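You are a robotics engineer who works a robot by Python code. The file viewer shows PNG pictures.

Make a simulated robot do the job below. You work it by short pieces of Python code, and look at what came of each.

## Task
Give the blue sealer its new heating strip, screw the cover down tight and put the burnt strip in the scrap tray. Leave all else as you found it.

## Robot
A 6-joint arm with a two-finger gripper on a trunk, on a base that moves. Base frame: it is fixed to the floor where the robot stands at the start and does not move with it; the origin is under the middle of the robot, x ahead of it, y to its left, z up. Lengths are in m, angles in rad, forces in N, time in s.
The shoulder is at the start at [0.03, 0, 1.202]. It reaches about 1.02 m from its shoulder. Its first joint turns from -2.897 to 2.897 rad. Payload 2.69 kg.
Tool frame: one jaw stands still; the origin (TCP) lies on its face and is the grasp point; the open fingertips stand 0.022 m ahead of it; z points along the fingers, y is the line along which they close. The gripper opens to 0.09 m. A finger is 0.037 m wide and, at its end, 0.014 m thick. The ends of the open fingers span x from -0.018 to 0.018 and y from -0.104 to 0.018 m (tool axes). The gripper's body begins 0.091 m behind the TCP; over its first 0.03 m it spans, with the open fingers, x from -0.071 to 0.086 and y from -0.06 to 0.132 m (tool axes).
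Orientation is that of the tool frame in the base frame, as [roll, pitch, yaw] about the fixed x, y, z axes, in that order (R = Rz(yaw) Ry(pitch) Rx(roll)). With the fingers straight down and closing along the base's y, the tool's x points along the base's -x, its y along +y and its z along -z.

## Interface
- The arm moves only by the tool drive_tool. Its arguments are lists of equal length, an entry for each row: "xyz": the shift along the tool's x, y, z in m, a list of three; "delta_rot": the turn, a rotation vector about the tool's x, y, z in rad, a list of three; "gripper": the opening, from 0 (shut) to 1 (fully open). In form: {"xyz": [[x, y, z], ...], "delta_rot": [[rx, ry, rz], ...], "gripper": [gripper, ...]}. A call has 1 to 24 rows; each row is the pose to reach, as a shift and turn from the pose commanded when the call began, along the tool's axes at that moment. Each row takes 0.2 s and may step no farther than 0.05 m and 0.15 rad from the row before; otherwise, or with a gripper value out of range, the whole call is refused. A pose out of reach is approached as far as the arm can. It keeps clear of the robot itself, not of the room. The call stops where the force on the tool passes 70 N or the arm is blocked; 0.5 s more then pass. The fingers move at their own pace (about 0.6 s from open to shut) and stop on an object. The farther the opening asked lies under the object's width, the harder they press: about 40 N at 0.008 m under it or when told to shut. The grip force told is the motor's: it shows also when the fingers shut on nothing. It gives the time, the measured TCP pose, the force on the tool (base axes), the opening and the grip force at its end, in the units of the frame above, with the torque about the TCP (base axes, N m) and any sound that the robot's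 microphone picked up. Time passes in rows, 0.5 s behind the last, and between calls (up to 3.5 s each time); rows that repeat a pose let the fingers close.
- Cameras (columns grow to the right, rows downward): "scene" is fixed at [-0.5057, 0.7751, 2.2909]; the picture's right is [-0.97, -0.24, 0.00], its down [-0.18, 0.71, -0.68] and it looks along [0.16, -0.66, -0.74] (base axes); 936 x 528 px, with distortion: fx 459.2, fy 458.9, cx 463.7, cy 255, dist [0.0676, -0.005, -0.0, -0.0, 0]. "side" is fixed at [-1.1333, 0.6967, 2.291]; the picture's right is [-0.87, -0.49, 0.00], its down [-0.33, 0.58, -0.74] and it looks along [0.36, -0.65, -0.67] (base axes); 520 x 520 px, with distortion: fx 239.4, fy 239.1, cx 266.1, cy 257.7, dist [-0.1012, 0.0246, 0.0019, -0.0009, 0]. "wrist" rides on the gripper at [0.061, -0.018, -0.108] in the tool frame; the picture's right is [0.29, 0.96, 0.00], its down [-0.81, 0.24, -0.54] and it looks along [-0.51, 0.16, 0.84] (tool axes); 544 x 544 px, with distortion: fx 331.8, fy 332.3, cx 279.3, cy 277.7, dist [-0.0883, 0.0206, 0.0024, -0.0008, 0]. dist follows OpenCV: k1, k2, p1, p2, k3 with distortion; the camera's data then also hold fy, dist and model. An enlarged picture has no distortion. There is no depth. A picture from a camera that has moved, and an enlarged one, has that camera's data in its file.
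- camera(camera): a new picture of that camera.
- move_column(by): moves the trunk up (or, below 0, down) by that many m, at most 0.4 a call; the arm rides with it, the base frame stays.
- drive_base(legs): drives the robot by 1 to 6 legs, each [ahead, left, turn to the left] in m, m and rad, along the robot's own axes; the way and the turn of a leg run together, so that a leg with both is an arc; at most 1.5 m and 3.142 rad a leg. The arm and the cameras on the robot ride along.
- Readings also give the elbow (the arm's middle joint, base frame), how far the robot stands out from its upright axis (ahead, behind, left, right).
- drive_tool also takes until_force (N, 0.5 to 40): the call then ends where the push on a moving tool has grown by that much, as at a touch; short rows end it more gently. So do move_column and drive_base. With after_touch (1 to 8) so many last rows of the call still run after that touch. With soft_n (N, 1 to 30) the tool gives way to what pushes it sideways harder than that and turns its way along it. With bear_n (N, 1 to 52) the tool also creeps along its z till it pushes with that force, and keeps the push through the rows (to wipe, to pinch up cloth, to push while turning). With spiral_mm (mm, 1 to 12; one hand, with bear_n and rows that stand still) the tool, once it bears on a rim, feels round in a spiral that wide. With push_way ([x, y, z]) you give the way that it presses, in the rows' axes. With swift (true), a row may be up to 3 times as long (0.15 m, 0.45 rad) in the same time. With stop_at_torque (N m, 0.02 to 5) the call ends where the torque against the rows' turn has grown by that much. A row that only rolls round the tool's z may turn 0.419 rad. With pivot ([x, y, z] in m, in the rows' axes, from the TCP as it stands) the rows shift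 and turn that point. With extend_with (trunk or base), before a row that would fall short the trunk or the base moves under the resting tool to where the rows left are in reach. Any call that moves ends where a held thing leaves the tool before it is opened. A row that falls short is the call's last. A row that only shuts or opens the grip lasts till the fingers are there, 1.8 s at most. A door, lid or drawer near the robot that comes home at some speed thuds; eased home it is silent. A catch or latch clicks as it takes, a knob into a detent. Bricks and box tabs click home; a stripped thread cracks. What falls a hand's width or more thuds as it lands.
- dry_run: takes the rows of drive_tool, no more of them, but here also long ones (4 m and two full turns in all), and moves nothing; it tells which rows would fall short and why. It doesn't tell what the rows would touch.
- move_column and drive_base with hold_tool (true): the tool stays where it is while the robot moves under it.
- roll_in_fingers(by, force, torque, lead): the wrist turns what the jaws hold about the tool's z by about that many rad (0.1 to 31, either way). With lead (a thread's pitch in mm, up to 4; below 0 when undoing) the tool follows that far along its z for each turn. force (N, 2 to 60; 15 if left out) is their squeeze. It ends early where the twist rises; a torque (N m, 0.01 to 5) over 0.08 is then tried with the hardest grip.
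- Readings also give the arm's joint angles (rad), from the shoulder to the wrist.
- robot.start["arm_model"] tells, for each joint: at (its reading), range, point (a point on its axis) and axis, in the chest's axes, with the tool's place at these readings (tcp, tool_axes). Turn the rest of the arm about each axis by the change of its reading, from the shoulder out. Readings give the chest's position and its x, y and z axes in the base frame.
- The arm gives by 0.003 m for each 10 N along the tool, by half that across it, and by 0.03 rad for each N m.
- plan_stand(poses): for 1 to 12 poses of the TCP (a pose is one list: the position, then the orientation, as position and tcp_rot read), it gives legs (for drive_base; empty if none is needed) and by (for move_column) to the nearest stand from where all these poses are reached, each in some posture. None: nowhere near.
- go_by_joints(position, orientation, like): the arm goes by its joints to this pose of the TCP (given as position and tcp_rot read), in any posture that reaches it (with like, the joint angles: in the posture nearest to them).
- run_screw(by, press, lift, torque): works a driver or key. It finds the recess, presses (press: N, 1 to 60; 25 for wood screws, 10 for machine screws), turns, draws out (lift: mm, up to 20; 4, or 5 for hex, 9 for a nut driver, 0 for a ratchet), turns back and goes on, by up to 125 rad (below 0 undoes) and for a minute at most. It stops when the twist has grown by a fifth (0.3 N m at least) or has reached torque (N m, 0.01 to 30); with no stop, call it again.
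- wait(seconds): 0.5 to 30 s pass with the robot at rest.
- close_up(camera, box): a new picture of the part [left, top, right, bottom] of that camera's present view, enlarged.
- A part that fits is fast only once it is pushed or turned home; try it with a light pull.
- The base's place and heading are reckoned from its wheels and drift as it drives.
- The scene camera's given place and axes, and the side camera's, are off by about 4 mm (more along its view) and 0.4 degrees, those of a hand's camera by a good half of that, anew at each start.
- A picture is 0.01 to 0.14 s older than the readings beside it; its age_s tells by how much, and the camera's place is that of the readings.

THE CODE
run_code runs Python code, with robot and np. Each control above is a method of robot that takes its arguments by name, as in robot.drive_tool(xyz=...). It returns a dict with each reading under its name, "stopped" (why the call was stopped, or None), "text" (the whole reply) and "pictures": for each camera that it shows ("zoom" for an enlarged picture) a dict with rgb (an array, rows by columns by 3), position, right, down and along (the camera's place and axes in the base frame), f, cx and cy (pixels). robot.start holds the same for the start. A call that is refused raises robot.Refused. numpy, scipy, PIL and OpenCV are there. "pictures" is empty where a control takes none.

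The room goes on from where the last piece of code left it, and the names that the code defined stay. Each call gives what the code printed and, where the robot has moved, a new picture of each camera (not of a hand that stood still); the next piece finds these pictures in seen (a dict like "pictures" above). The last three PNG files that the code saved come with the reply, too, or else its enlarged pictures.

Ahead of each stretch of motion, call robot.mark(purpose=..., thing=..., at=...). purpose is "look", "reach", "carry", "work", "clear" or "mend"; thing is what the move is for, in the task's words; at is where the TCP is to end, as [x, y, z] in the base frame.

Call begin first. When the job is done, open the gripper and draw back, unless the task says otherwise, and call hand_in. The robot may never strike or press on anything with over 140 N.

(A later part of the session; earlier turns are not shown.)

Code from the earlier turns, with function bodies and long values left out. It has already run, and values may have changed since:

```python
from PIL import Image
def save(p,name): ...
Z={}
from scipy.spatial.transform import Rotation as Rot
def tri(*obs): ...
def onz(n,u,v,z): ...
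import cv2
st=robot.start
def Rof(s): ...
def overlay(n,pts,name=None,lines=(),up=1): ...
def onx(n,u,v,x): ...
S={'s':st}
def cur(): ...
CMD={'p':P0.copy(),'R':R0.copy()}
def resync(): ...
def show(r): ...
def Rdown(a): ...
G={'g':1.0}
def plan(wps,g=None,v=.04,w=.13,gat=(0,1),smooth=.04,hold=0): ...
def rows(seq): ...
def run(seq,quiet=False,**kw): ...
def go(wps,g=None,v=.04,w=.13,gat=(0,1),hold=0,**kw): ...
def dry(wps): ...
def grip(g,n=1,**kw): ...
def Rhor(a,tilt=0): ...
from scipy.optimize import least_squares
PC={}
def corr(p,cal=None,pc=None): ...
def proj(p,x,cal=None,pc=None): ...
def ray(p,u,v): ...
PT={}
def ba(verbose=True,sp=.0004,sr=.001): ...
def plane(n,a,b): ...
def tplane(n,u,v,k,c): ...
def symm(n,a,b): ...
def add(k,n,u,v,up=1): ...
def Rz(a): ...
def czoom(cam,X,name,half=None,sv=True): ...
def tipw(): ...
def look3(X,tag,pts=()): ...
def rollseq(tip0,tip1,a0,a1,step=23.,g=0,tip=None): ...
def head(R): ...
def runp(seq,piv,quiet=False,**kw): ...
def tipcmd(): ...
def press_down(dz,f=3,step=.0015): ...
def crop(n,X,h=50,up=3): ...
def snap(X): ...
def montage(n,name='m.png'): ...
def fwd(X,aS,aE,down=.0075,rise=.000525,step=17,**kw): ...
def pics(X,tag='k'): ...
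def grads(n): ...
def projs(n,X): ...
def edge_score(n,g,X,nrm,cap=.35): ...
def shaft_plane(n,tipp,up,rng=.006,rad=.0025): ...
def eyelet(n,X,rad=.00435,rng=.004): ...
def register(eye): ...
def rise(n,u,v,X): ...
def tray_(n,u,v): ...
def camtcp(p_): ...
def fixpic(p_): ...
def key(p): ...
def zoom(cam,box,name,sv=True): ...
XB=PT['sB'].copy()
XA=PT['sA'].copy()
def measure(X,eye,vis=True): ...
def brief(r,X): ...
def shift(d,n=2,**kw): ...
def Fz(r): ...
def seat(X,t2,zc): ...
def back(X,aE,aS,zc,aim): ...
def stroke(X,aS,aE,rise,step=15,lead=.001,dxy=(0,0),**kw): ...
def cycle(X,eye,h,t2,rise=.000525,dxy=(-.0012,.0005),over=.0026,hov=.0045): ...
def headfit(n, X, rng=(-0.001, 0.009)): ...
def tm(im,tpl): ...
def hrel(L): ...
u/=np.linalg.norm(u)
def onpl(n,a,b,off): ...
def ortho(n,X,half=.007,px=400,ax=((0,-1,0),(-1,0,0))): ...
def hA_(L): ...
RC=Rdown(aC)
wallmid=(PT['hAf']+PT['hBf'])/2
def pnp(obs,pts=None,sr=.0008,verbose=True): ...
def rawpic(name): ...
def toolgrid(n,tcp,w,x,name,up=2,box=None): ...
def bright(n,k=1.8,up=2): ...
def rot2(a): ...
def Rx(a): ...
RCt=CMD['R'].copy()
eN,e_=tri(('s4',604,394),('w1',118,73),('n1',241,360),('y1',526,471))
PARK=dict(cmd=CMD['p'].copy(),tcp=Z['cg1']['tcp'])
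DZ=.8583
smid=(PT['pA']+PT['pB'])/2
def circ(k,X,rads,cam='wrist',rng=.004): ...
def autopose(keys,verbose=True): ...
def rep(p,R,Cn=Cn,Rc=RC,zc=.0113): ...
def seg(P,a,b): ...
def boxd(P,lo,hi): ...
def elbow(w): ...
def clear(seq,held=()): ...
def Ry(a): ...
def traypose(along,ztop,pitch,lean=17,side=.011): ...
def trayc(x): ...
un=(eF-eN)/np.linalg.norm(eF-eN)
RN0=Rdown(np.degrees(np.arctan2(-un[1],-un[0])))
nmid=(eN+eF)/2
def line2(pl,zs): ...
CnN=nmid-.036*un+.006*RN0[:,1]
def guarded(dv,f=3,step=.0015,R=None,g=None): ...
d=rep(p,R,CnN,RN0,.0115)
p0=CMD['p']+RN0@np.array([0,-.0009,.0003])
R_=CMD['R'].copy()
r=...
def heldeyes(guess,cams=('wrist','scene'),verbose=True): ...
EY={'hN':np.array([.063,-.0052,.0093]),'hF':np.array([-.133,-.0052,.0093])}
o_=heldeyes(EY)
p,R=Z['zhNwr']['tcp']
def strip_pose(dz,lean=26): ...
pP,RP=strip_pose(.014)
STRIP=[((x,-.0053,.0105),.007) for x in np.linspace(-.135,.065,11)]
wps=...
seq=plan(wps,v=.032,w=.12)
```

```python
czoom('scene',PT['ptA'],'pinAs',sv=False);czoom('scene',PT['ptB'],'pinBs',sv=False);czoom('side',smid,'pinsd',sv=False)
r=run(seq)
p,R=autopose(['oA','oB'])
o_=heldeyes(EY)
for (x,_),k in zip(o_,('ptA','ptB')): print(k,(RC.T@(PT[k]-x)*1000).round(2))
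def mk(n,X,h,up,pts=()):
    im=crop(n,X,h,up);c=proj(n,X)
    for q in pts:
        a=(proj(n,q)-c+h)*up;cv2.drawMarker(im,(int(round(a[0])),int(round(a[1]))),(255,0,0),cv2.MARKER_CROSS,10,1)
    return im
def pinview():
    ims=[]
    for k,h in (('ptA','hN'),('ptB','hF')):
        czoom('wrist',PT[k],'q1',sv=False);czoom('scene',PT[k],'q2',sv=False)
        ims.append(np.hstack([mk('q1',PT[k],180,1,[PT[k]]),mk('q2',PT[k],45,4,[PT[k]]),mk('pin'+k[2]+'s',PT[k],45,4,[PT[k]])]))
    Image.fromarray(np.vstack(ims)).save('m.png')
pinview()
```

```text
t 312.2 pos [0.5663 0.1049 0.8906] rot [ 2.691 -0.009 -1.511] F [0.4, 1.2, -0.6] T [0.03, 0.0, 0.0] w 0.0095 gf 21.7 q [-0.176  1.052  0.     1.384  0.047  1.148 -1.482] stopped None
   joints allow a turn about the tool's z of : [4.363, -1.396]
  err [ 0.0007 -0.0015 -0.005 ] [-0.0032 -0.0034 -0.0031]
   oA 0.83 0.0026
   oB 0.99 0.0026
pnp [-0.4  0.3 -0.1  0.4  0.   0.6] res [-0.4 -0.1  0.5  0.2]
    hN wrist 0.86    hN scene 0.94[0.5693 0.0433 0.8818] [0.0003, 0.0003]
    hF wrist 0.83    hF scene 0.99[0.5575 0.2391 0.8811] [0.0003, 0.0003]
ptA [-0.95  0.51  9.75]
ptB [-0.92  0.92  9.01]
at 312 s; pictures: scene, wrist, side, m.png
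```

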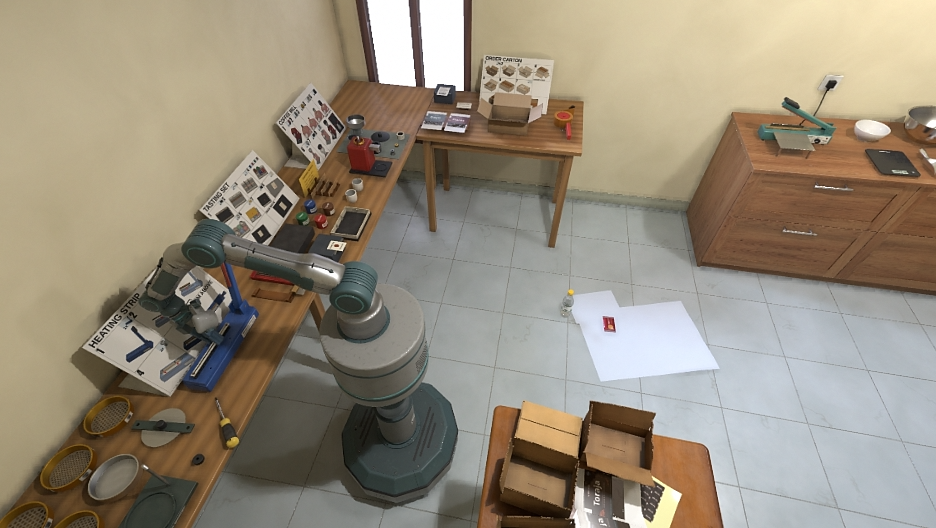

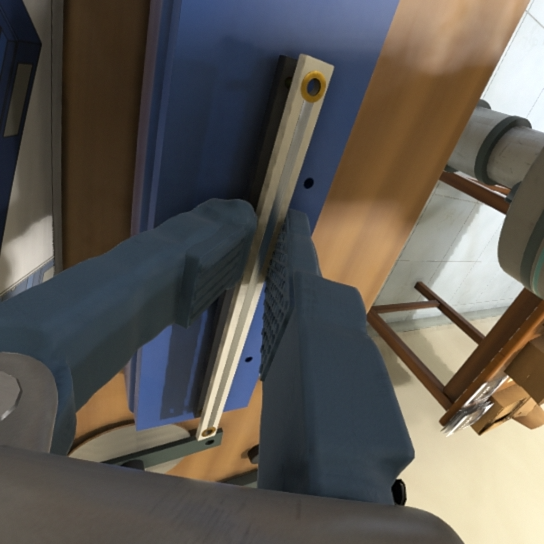

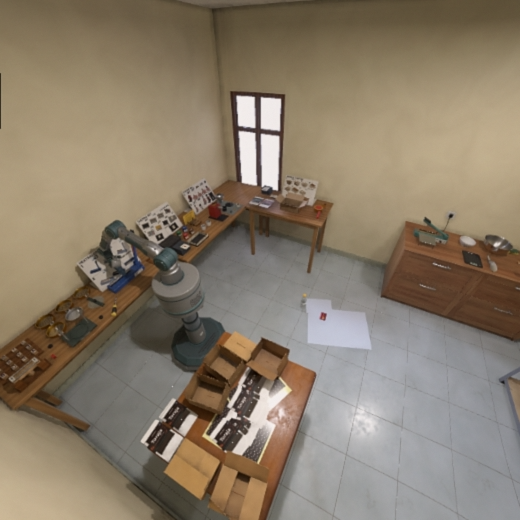

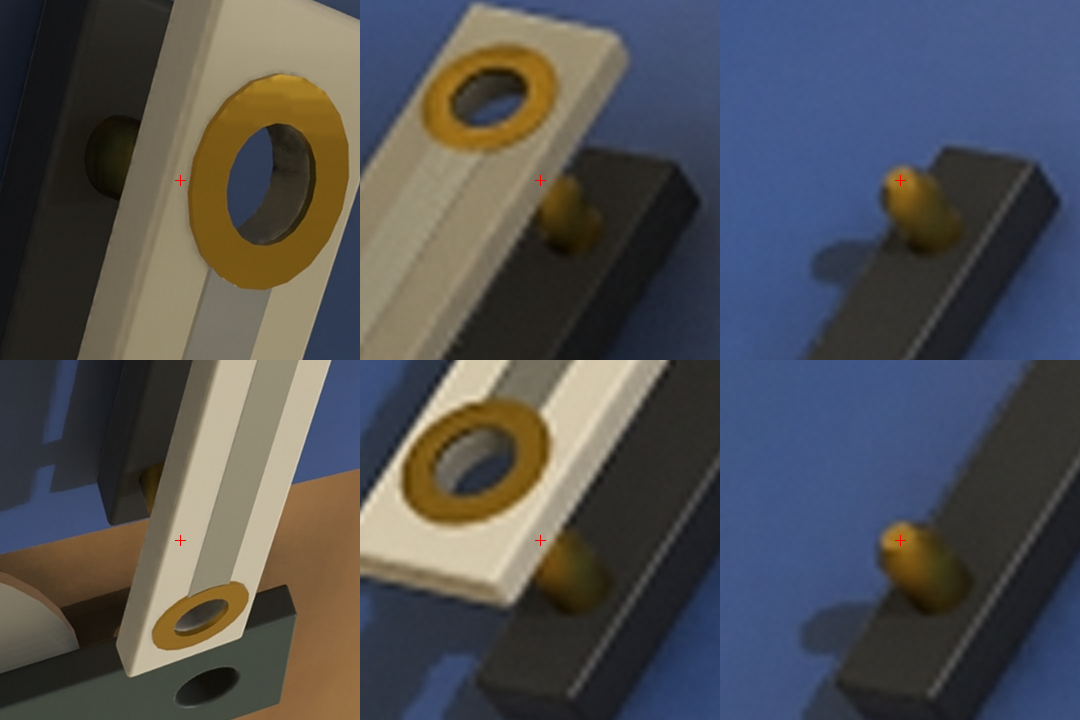

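```python
r=shift(RC@np.array([-.0009,.0009,.004]),n=2)
def eyes_off():
    p,R=autopose(['oA','oB'],False);o_=heldeyes(EY,verbose=False);ds=np.array([RC.T@(PT[k]-x) for (x,_),k in zip(o_,('ptA','ptB'))]);print((ds*1000).round(2));return ds
ds=eyes_off();m=ds.mean(0)
if np.abs(ds[:,:2]-m[:2]).max()<.0008:
    r=guarded(RC@np.array([m[0],m[1],m[2]+.0045]),4,.0012)
    ds=eyes_off()
pinview()
```

```text
pnp [ 0.5 -0.3  0.   0.8  0.   1.1] res [-0.7 -0.3  1.   0.3]
[[ 0.19 -0.61  6.55]
 [-0.19 -0.01  5.69]]
315.0 [0.5645, 0.1067, 0.8792] F [0.7, -0.8, 3.6] T [0.02, -0.13, -0.03] w 0.0095  {}
pnp [ 0.3  0.3 -0.3  1.3  0.1  1.6] res [-1.1 -0.4  1.5  0.6]
[[ 0.37 -0.22 -2.44]
 [ 0.05  0.24 -2.78]]
at 315 s; pictures: scene, wrist, side, m.png
```

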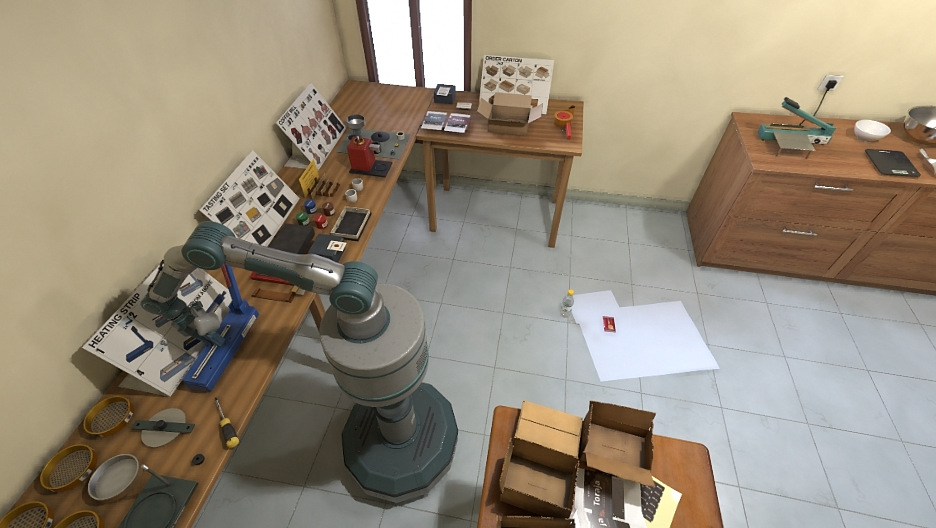

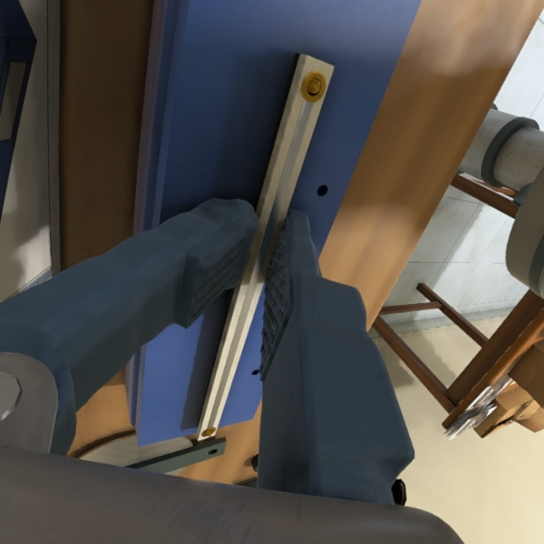

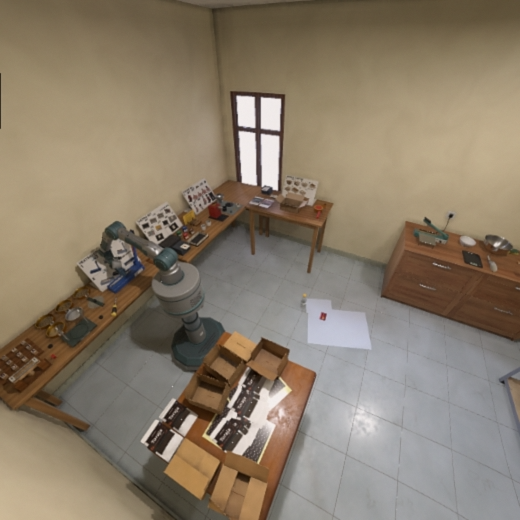

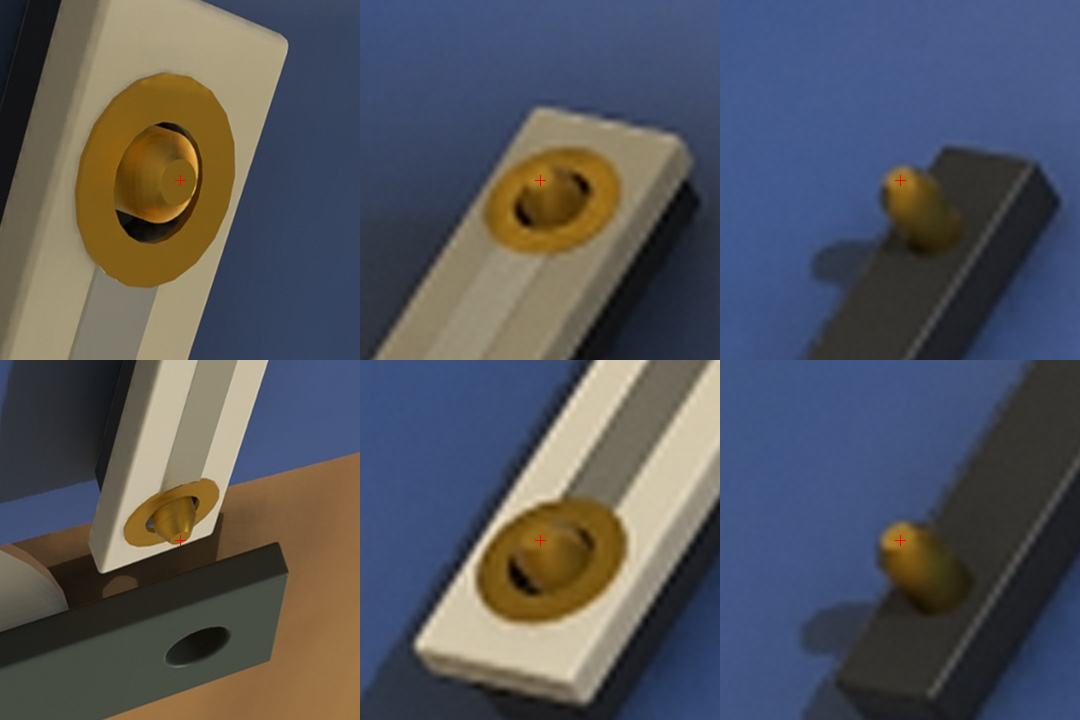

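```python
robot.mark(purpose='clear',thing='new heating strip',at=[.56,.106,.905])
p0=CMD['p'].copy();R_=CMD['R'].copy()
r=run([(p0+[0,0,.0008],R_,.10),(p0+[0,0,.0015],R_,.14),(p0+[0,0,.003],R_,.14),(p0+[0,0,.007],R_,.14),(p0+[0,0,.013],R_,.14),(p0+[0,0,.022],R_,.14)])
CMD['p']=CMD['p']+[0,0,-.003]
print(PARK['tcp'][0],np.degrees(Rot.from_matrix(RC.T@PARK['tcp'][1]).as_euler('xyz')))
pK=PARK['tcp'][0].copy()
robot.mark(purpose='reach',thing='cover',at=pK.tolist())
seq=plan([(CMD['p']+[-.02,0,.015],None),((.44,.085,.915),RC@Rx(-19)),((.405,.0,.912),RCt),((.41,-.17,.895),RCt),(pK+[-.008,.012,.032],RCt),(pK+[-.002,0,.018],RCt)],g=.27,gat=(.2,1),v=.036);clear(seq)
r=run(seq)
zoom('wrist',[0,0,544,544],'k0');zoom('wrist',[270,0,430,160],'cg1',sv=False);zoom('scene',[185,310,245,385],'k2')
for k in ('pA','pB'):
    czoom('scene',PT[k],'q'+k,sv=False);print(k,eyelet('q'+k,PT[k],.00475),eyelet('s1',PT[k],.00475))
Image.fromarray(np.hstack([crop('qpA',PT['pA'],45,4),crop('t1b',PT['pA'],45,4),crop('qpB',PT['pB'],45,4),crop('t1sc',PT['pB'],45,4)])).save('m.png')
```

```text
t 316.9 pos [0.5641 0.1073 0.8994] rot [ 2.695 -0.008 -1.512] F [0.7, -0.1, 0.9] T [-0.01, 0.02, -0.03] w 0.0128 gf 0.2 q [-0.178  1.033  0.     1.398  0.049  1.152 -1.482] stopped None
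   joints allow a turn about the tool's z of : [4.363, -1.396]
  err [-0.0009  0.0001 -0.0035] [-0.002  -0.0073 -0.004 ]
[ 0.4434 -0.2704  0.8475] [-14.8538   0.2596  -0.1364]
{'lever': (0.026, 10, 10), 'hinge': (0.071, 8, 11), 'sealer': (0.049, 0, 14), 'grey': (0.078, 15, 14), 'black': (0.071, 15, 14), 'cover': (0.039, 15, 14), 'card': (0.066, 0, 11), 'card2': (0.232, 15, 12)}
t 321.1 pos [ 0.4419 -0.2703  0.8659] rot [ 2.884 -0.002 -1.513] F [0.2, 0.1, 0.3] T [-0.03, -0.02, -0.01] w 0.025 gf 0.2 q [ 0.515  0.908  0.     1.798 -0.227  0.663 -1.95 ] stopped None
   joints allow a turn about the tool's z of : [4.887, -1.047]
  err [0.0005 0.0001 0.0004] [-0.0017 -0.0043 -0.0045]
pA (array([-0.0009,  0.0001,  0.    ]), np.float64(0.9914692413029345)) (array([ 0.0002, -0.0002,  0.    ]), np.float64(0.8950594147871325))
pB (array([-0.0003,  0.0001,  0.    ]), np.float64(0.9910568119558588)) (array([ 0.0005, -0.    ,  0.    ]), np.float64(0.8744861832889942))
at 321 s; pictures: scene, wrist, side, k0.png, k2.png, m.png
```

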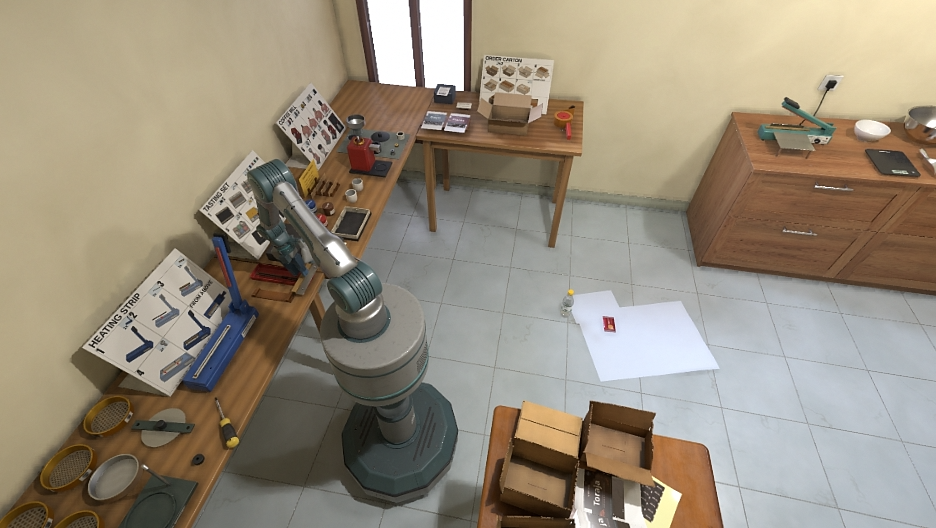

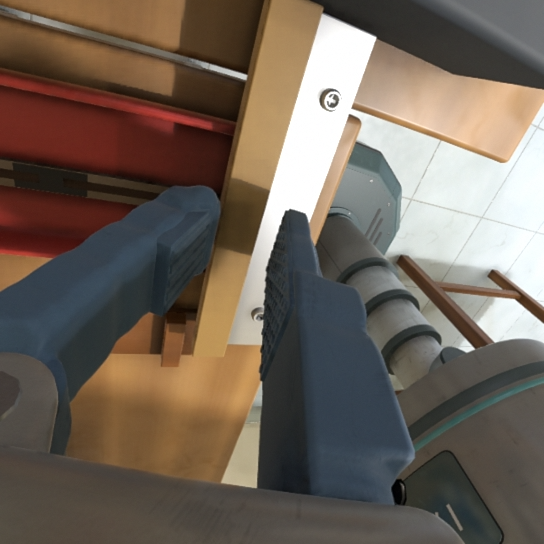

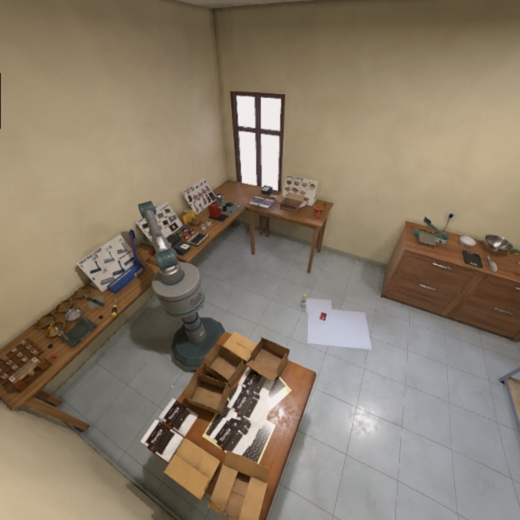

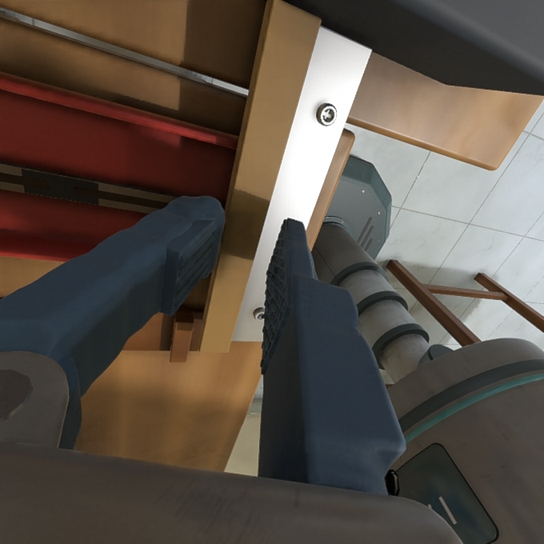

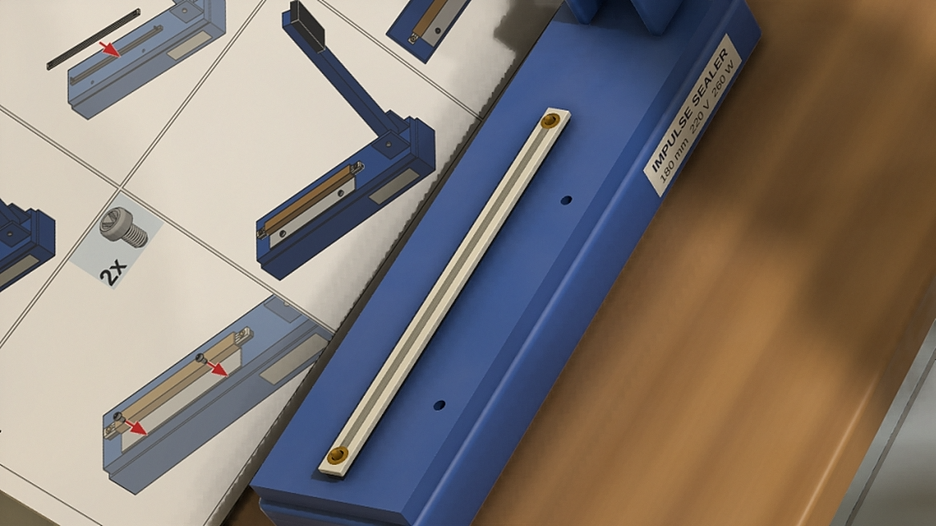

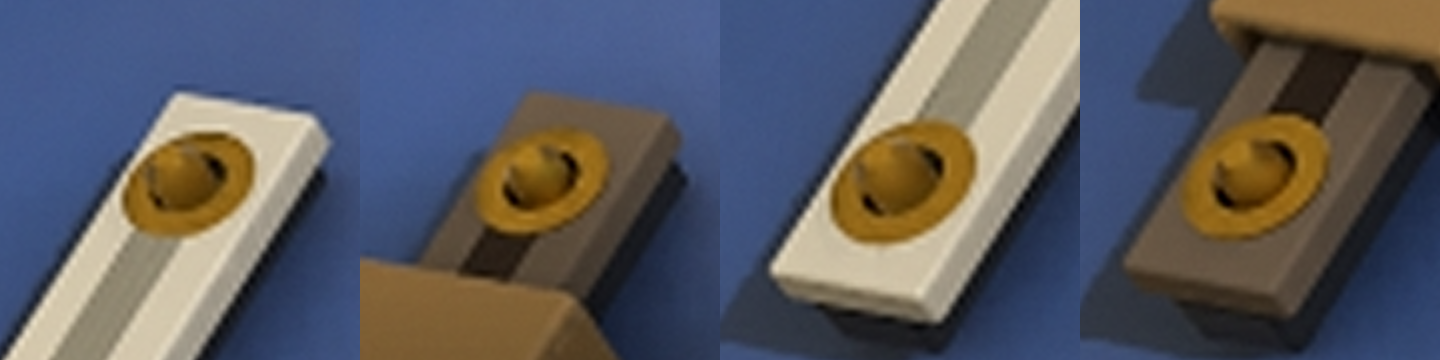

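```python
CM={k:RC.T@(PT[k]-wallmid) for k in ('hAf','hAb','hBf','hBb','c1','c2','sA','sB')}
for k in ('hAf','hAb','hBf','hBb'): CM[k][2]=0
for k in ('c1','c2'): CM[k][2]=.0104
for k in ('sA','sB'): CM[k][2]=.0063
print(CM)
def coverfit(obs,c0,lev=.004):
    def f(x):
        R=cv2.Rodrigues(x[3:])[0]@RC;return np.r_[np.ravel([(proj(n,c0+x[:3]+R@CM[k])-(a,b))/1. for k,n,a,b in obs]),x[3:5]/lev]
    s=least_squares(f,np.zeros(6),x_scale=.001);print('cover',c0+s.x[:3],'rot',np.degrees(s.x[3:]).round(2),'res',s.fun[:-2].round(1));return c0+s.x[:3],cv2.Rodrigues(s.x[3:])[0]@RC
cw,Rcw=coverfit([('hAf','k0',321,18),('c1','k0',372,50),('hBf','k0',229,352),('hBb','k0',200,351)],np.array([.439,-.271,.8335]))
p,R=Z['k0']['tcp'];d=rep(p,R,cw,Rcw,.0125)
Rn=Rot.from_matrix(Rcw@Rx(-14.7)@R.T).as_rotvec();Rn=Rot.from_rotvec([0,0,Rn[2]]).as_matrix()@CMD['R']
r=guarded(Rcw@np.array([d[0],d[1]+.0008,d[2]-.0002]),3,.003,R=Rn,g=.24)
zoom('wrist',[0,0,544,544],'k0');zoom('wrist',[270,0,430,160],'cg1');zoom('wrist',[165,325,265,425],'cg2')
```

```text
{'hAf': array([ 0.0877, -0.    ,  0.    ]), 'hAb': array([ 0.0877, -0.0185,  0.    ]), 'hBf': array([-0.0877,  0.    ,  0.    ]), 'hBb': array([-0.0876, -0.0185,  0.    ]), 'c1': array([0.0875, 0.0285, 0.0104]), 'c2': array([-0.0876,  0.0285,  0.0104]), 'sA': array([0.0601, 0.0175, 0.0063]), 'sB': array([-0.06  ,  0.0175,  0.0063])}
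cover [ 0.4393 -0.2708  0.8345] rot [0.01 0.03 0.22] res [ 0.5  0.8 -0.3 -1.1 -0.4 -0.3  0.1  0.4]
to go (along, to fixed side, down) [ 0.6 -1.7 19. ] rot [-14.72   0.1    0.44]
322.9 [0.4429, -0.2721, 0.8469] F [-0.1, 1.2, -0.4] T [-0.02, -0.06, 0.01] w 0.0219  {}
at 323 s; pictures: scene, wrist, side, k0.png, cg1.png, cg2.png
```

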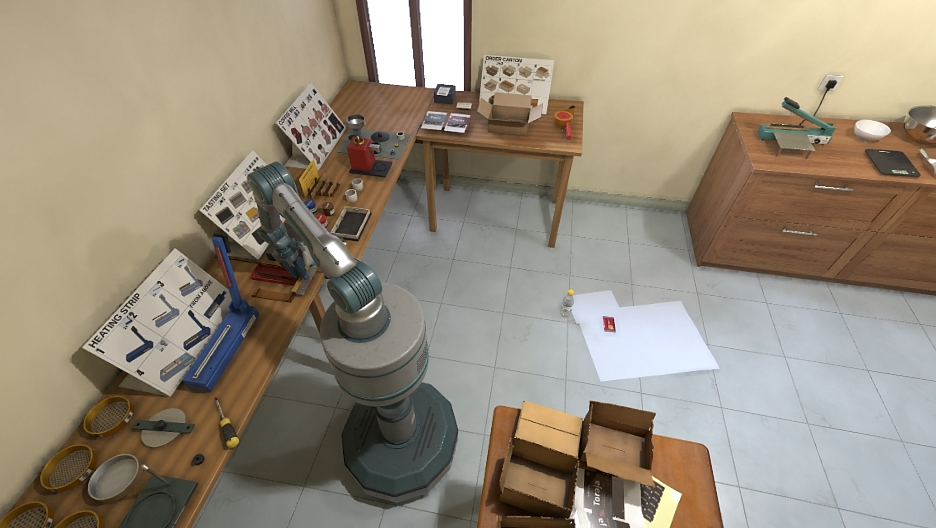

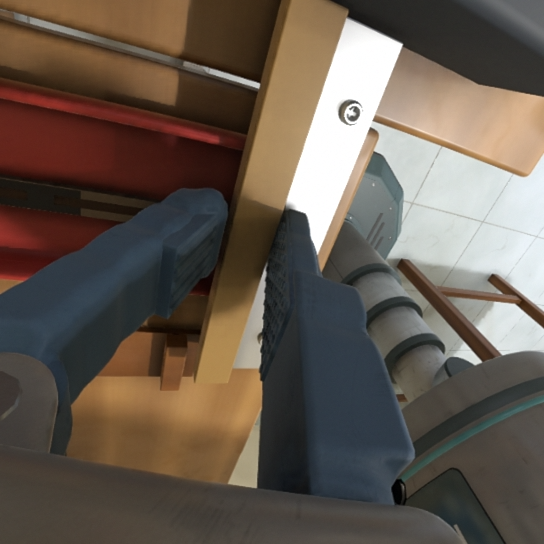

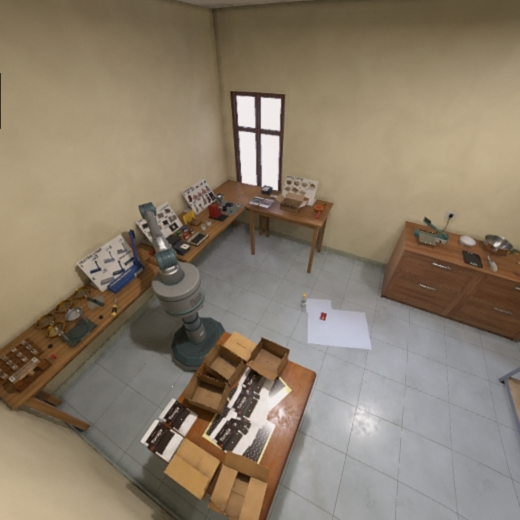

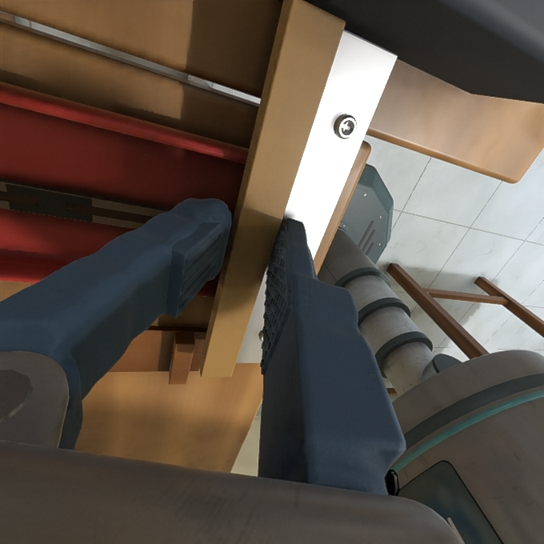

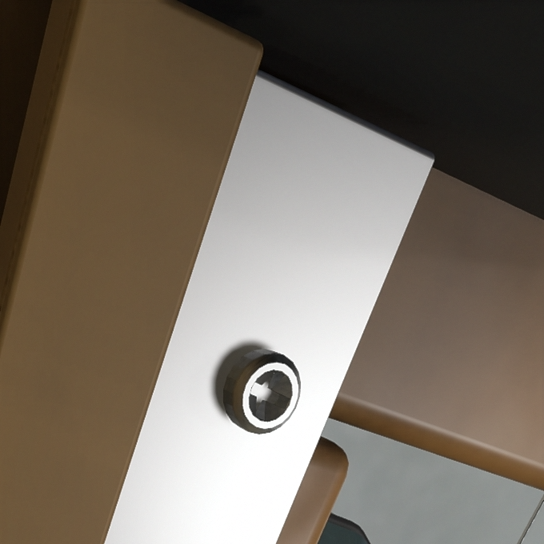

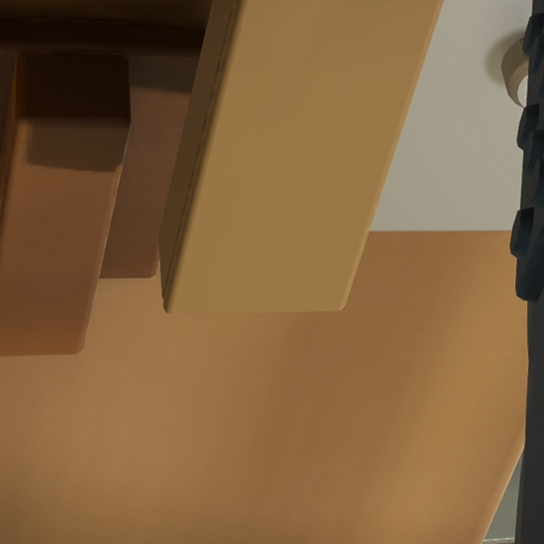

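```python
p0=CMD['p']+RC@np.array([0,-.0008,0]);R_=CMD['R'].copy()
r=run([(p0,R_,.24),(p0,R_,.205),(p0,R_,.165),(p0,R_,.165)])
robot.mark(purpose='carry',thing='cover',at=[.5565,.141,.883])
if r['grip_force']>10:
    r=run([(p0+[0,y,z],R_,.165) for y,z in ((0,.002),(0,.006),(.001,.012),(.003,.02))])
zoom('wrist',[270,0,430,160],'cg1');zoom('wrist',[165,325,265,425],'cg2');zoom('scene',[265,250,335,305],'k1')
```

```text
t 324.0 pos [ 0.4435 -0.2711  0.8483] rot [ 2.88   0.002 -1.505] F [0.3, -0.3, 1.4] T [0.0, 0.04, -0.02] w 0.0181 gf 14.7 q [ 0.513  0.949  0.     1.775 -0.234  0.648 -1.948] stopped None
   mean force : [0.05, 0.33, 1.21]
   joints allow a turn about the tool's z of : [4.887, -1.047]
  err [ 0.0004 -0.0002  0.0016] [ 0.002  -0.0001 -0.0042]
t 325.1 pos [ 0.4428 -0.2672  0.8662] rot [ 2.882  0.002 -1.505] F [0.6, 0.2, 0.0] T [-0.01, -0.02, 0.01] w 0.0181 gf 14.0 q [ 0.508  0.906  0.     1.796 -0.225  0.67  -1.953] stopped None
   joints allow a turn about the tool's z of : [4.887, -1.047]
  err [-0.0003  0.0007 -0.0005] [ 0.0021 -0.0021 -0.0042]
at 325 s; pictures: scene, wrist, side, cg1.png, cg2.png, k1.png
```

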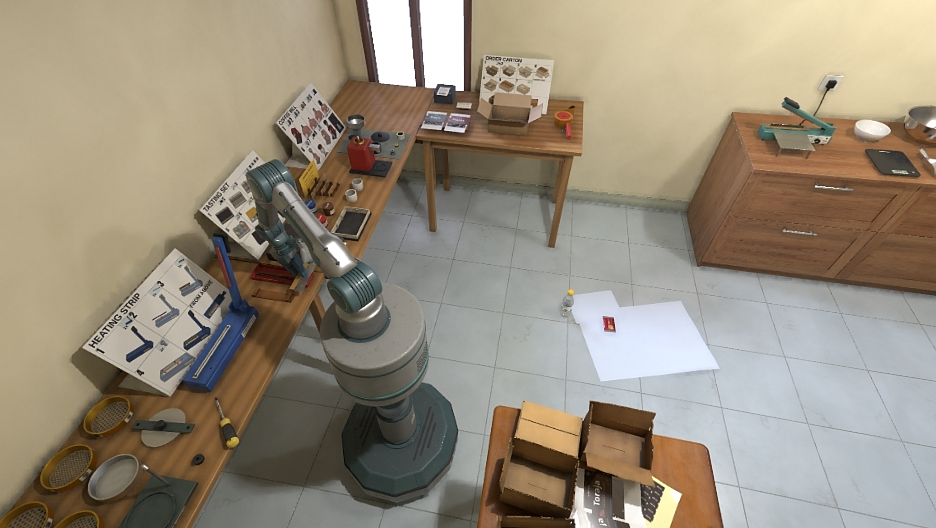

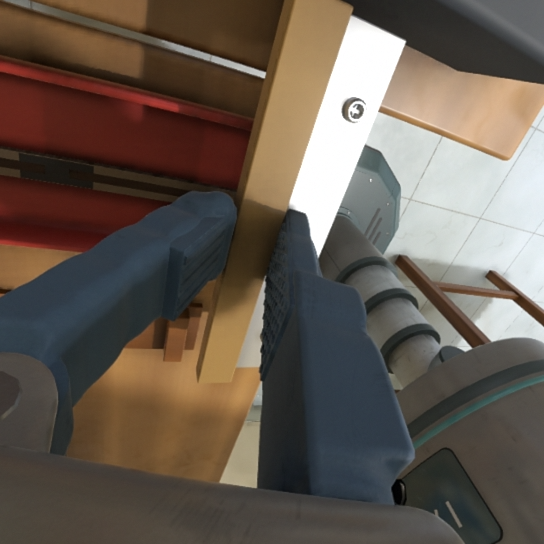

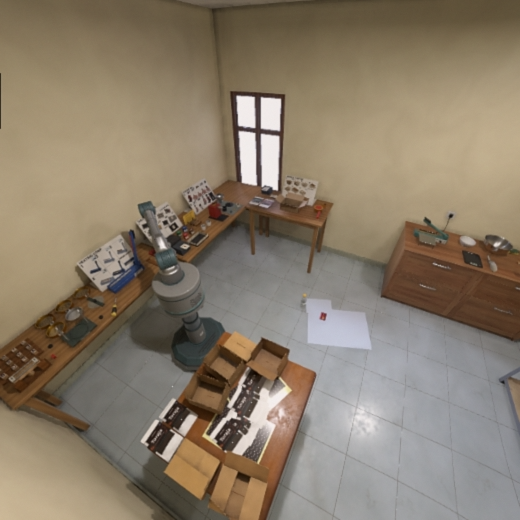

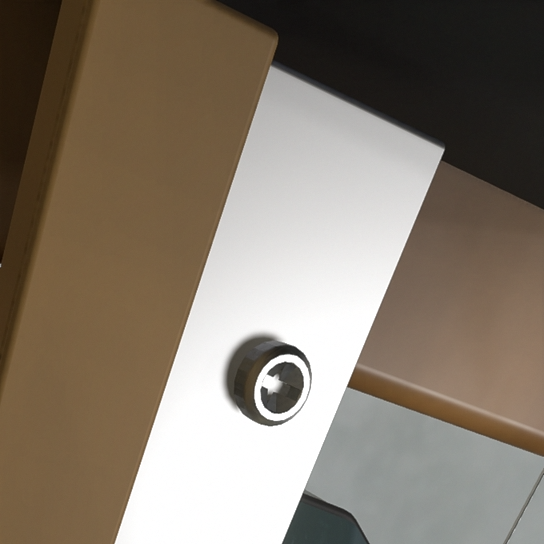

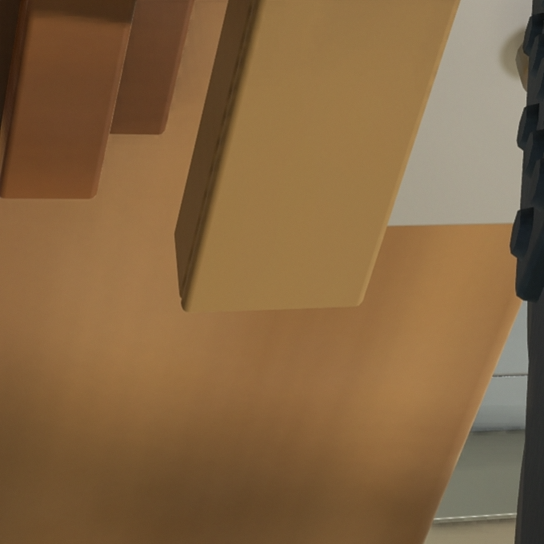

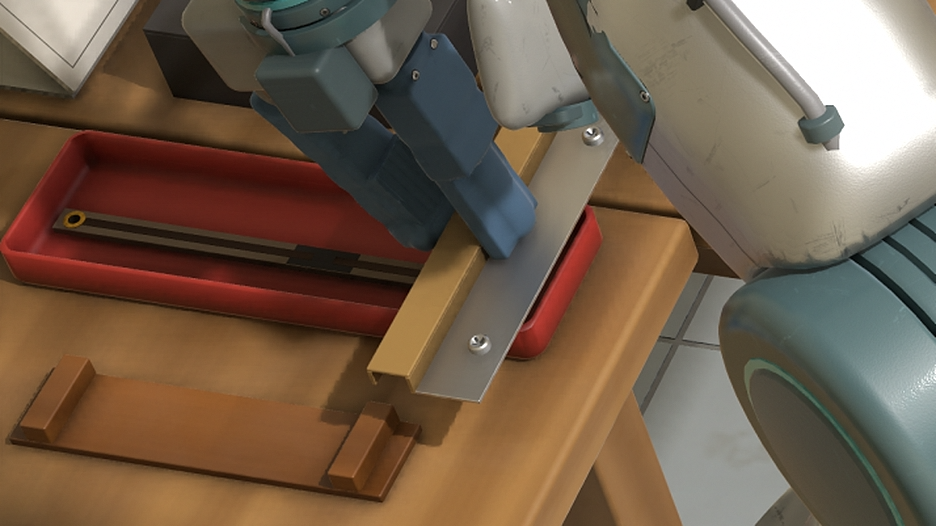

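```python
pL=Z['cL1']['tcp'][0].copy();print(pL)
COVER=[((x,y,.018),.008) for x in np.linspace(-.085,.085,7) for y in (-.015,.025)]
seq=plan([((.425,-.23,.895),None),((.41,-.15,.91),RCt),((.41,.02,.918),RCt),((.44,.11,.92),RCt),(pL+[-.012,0,.022],RCt),(pL+[0,0,.014],RCt),(pL+[0,0,.003],RCt)],v=.025);clear(seq[2:],COVER)
r=run(seq)
zoom('wrist',[270,0,430,160],'cg1');zoom('wrist',[125,325,265,465],'cg2');czoom('scene',wallmid,'cg3',half=30);czoom('side',wallmid,'cg4',sv=False)
```

```text
[0.5563 0.1414 0.8971]
{'lever': (0.024, 4, 10), 'hinge': (0.066, 17, 29), 'sealer': (0.012, 20, 25), 'grey': (0.047, 0, 30), 'black': (0.081, 0, 29), 'cover': (0.032, 0, 21), 'card': (0.073, 20, 11), 'card2': (0.245, 0, 29)}
t 330.8 pos [0.5565 0.1406 0.8997] rot [ 2.886  0.    -1.513] F [0.4, 0.2, -0.8] T [0.03, -0.03, 0.02] w 0.0181 gf 14.1 q [-0.241  0.93   0.     1.587  0.058  0.874 -1.429] stopped None
   joints allow a turn about the tool's z of : [4.363, -1.571]
  err [ 0.0002 -0.0008 -0.0004] [ 0.0004 -0.0062 -0.0046]
at 331 s; pictures: scene, wrist, side, cg1.png, cg2.png, cg3.png
```

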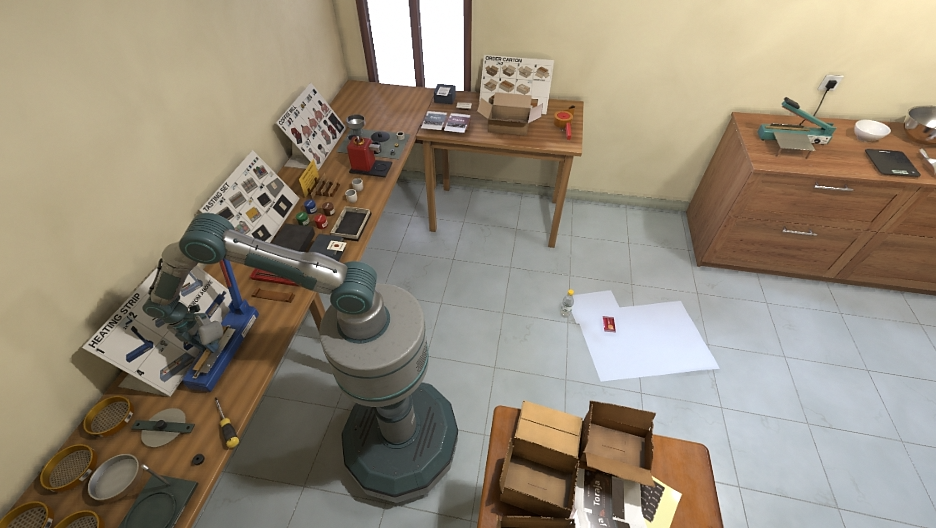

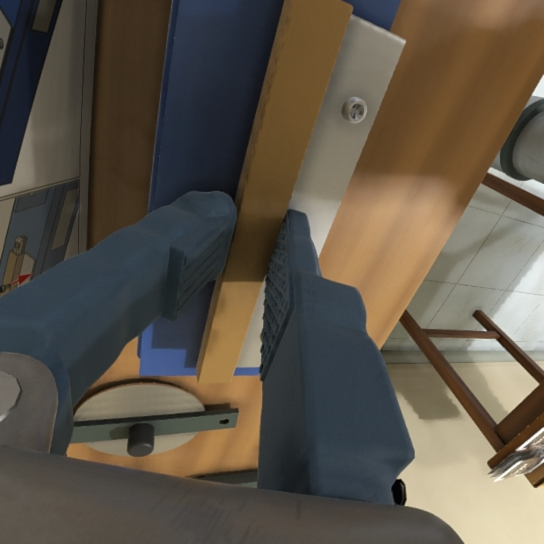

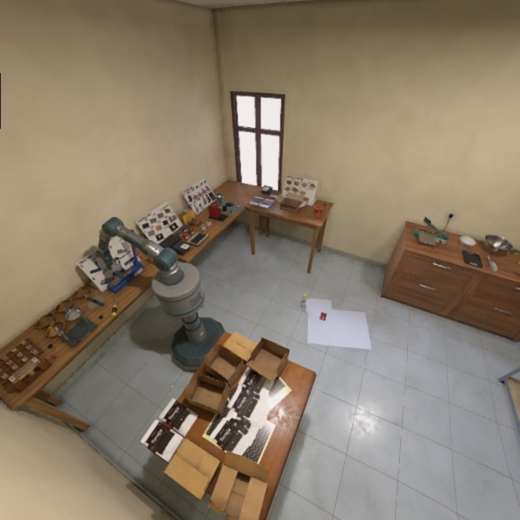

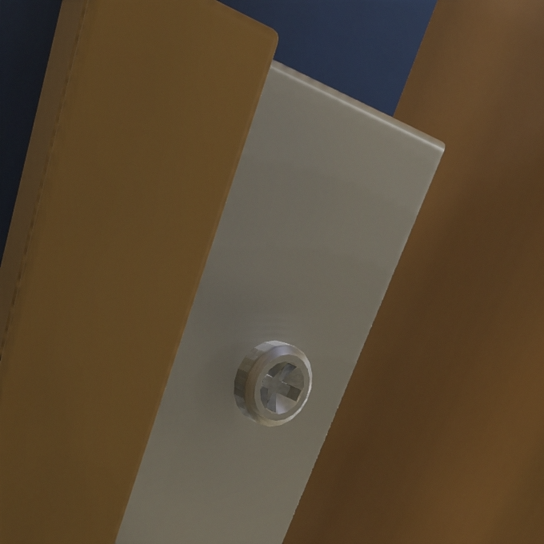

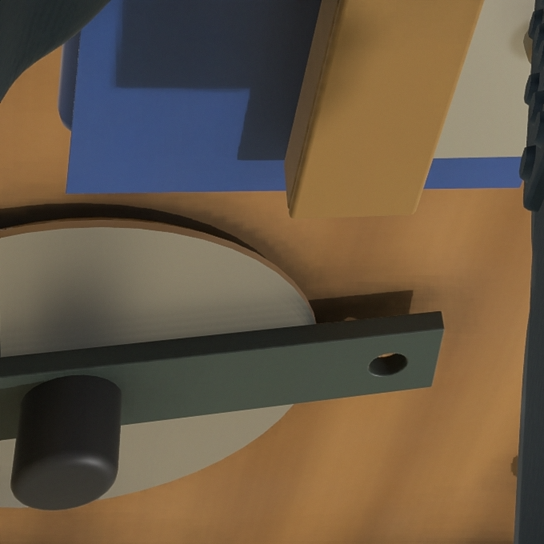

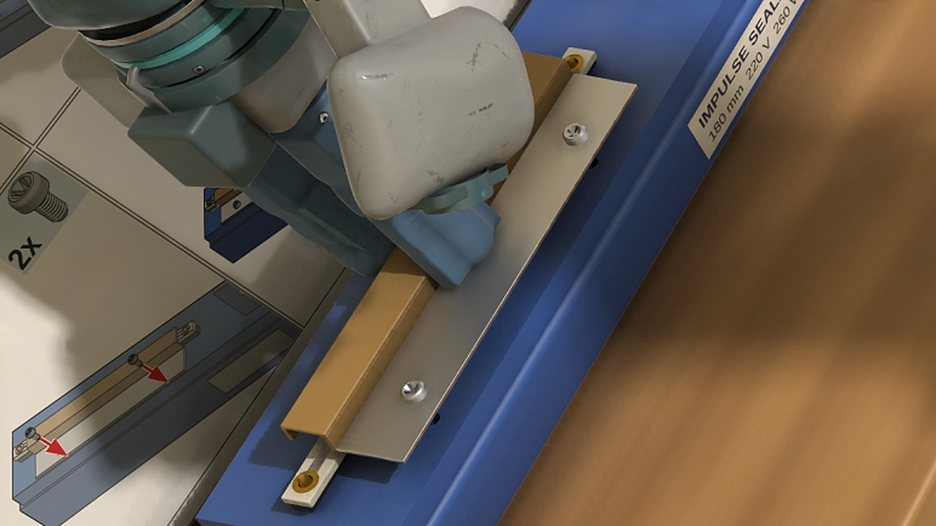

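```python
PT['topb']=onz('t1sc',153,412,DZ);print(PT['topb'],np.linalg.norm(PT['topb']-PT['top']))
czoom('scene',XA+[0,0,.01],'ca',sv=False);czoom('scene',XB+[0,0,.01],'cb',sv=False)
def joint(stat,cov,edges):
    k=key(Z[stat[0][1]]);p,R=Z[stat[0][1]]['tcp'];c0=p+R@np.array([0,0,.0125])
    def f(x):
        pc={k:x[:6]};Rc=cv2.Rodrigues(x[9:12])[0]@RC;r=[x[:3]/.0006,x[3:6]/.0008]
        r+=[(proj(n,PT[a],pc=pc)-(a_,b_))/1. for a,n,a_,b_ in stat]
        r+=[(proj(n,c0+x[6:9]+Rc@(CM[a]+np.r_[{'sA':x[12:14],'sB':x[14:16]}.get(a,np.zeros(2)),0]),pc=pc)-(a_,b_))/(1.5 if Z[n]['cam']=='wrist' else .8) for a,n,a_,b_ in cov]
        for P,n,a_,b_ in edges:
            A,B=proj(n,P-.2*u,pc=pc),proj(n,P-.1*u,pc=pc);t=(B-A)/np.linalg.norm(B-A);r.append([(t[0]*(b_-A[1])-t[1]*(a_-A[0]))/2.])
        return np.concatenate(r)
    s=least_squares(f,np.zeros(16),x_scale=.001);x=s.x;Rc=cv2.Rodrigues(x[9:12])[0]@RC;c=c0+x[6:9];PC[k]=x[:6]
    print('res',s.fun.round(1));print('hand',(x[:6]*1000).round(1),'cover rot',np.degrees(RC.T@x[9:12]).round(2),'cover to go',(RC.T@(wallmid-c)*1000).round(2),'screws in cover',(x[12:]*1000).round(2))
    out=[]
    for a,X,e_ in (('sA',XA,x[12:14]),('sB',XB,x[14:16])):
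        t=c+Rc@(CM[a]+np.r_[e_,.011]);out.append(RC.T@(X-[0,0,.011]-t));print(a,'to go',(out[-1]*1000).round(2))
    ph,Rh_=p+x[:3],cv2.Rodrigues(x[3:6])[0]@R
    return np.array(out),(Rh_.T@(c-ph),Rh_.T@Rc,x[12:])
ds,CT=joint([('gh','cg2',388,364),('topb','cg2',66,191)],[('c1','cg1',444,149),('c1','cg3',636,85),('hAf','cg1',278,35),('sA','cg1',283,388),('sA','cg3',573,131),('hBf','cg2',414,213),('hBf','cg3',326,436),('hBb','cg2',292,217),('hBb','cg3',281,428),('c2','cg3',404,462),('sB','cg3',411,389)],[(PT['top'],'cg1',438,0),(PT['top'],'cg1',394,116)])
Image.fromarray(np.hstack([mk('ca',XA+[0,0,.01],60,4,[XA-RC@ds[0],PT['oA']]),mk('cb',XB+[0,0,.01],60,4,[XB-RC@ds[1],PT['oB']])])).save('m.png')
```

```text
[0.5953 0.2599 0.8583] 0.08001249755021048
res [-0.2 -0.3 -1.1  0.  -0.2  0.4 -0.6 -0.2  0.5  0.4  0.4 -0.7 -0.3  0.1 -0.1  0.6 -0.2 -0.1  0.3  0.2  1.  -0.3 -1.   0.3 -0.4 -0.1 -0.1 -0.6  0.2  0.2  0.
  0.  -0.4 -0.5]
hand [-0.1 -0.2 -0.6  0.  -0.2  0.3] cover rot [1.22 0.34 0.04] cover to go [-1.11 -0.4  16.24] screws in cover [-0.21  0.16 -0.15 -0.69]
sA to go [-1.   -0.22 16.28]
sB to go [-1.06  0.71 15.31]
at 331 s; pictures: m.png
```

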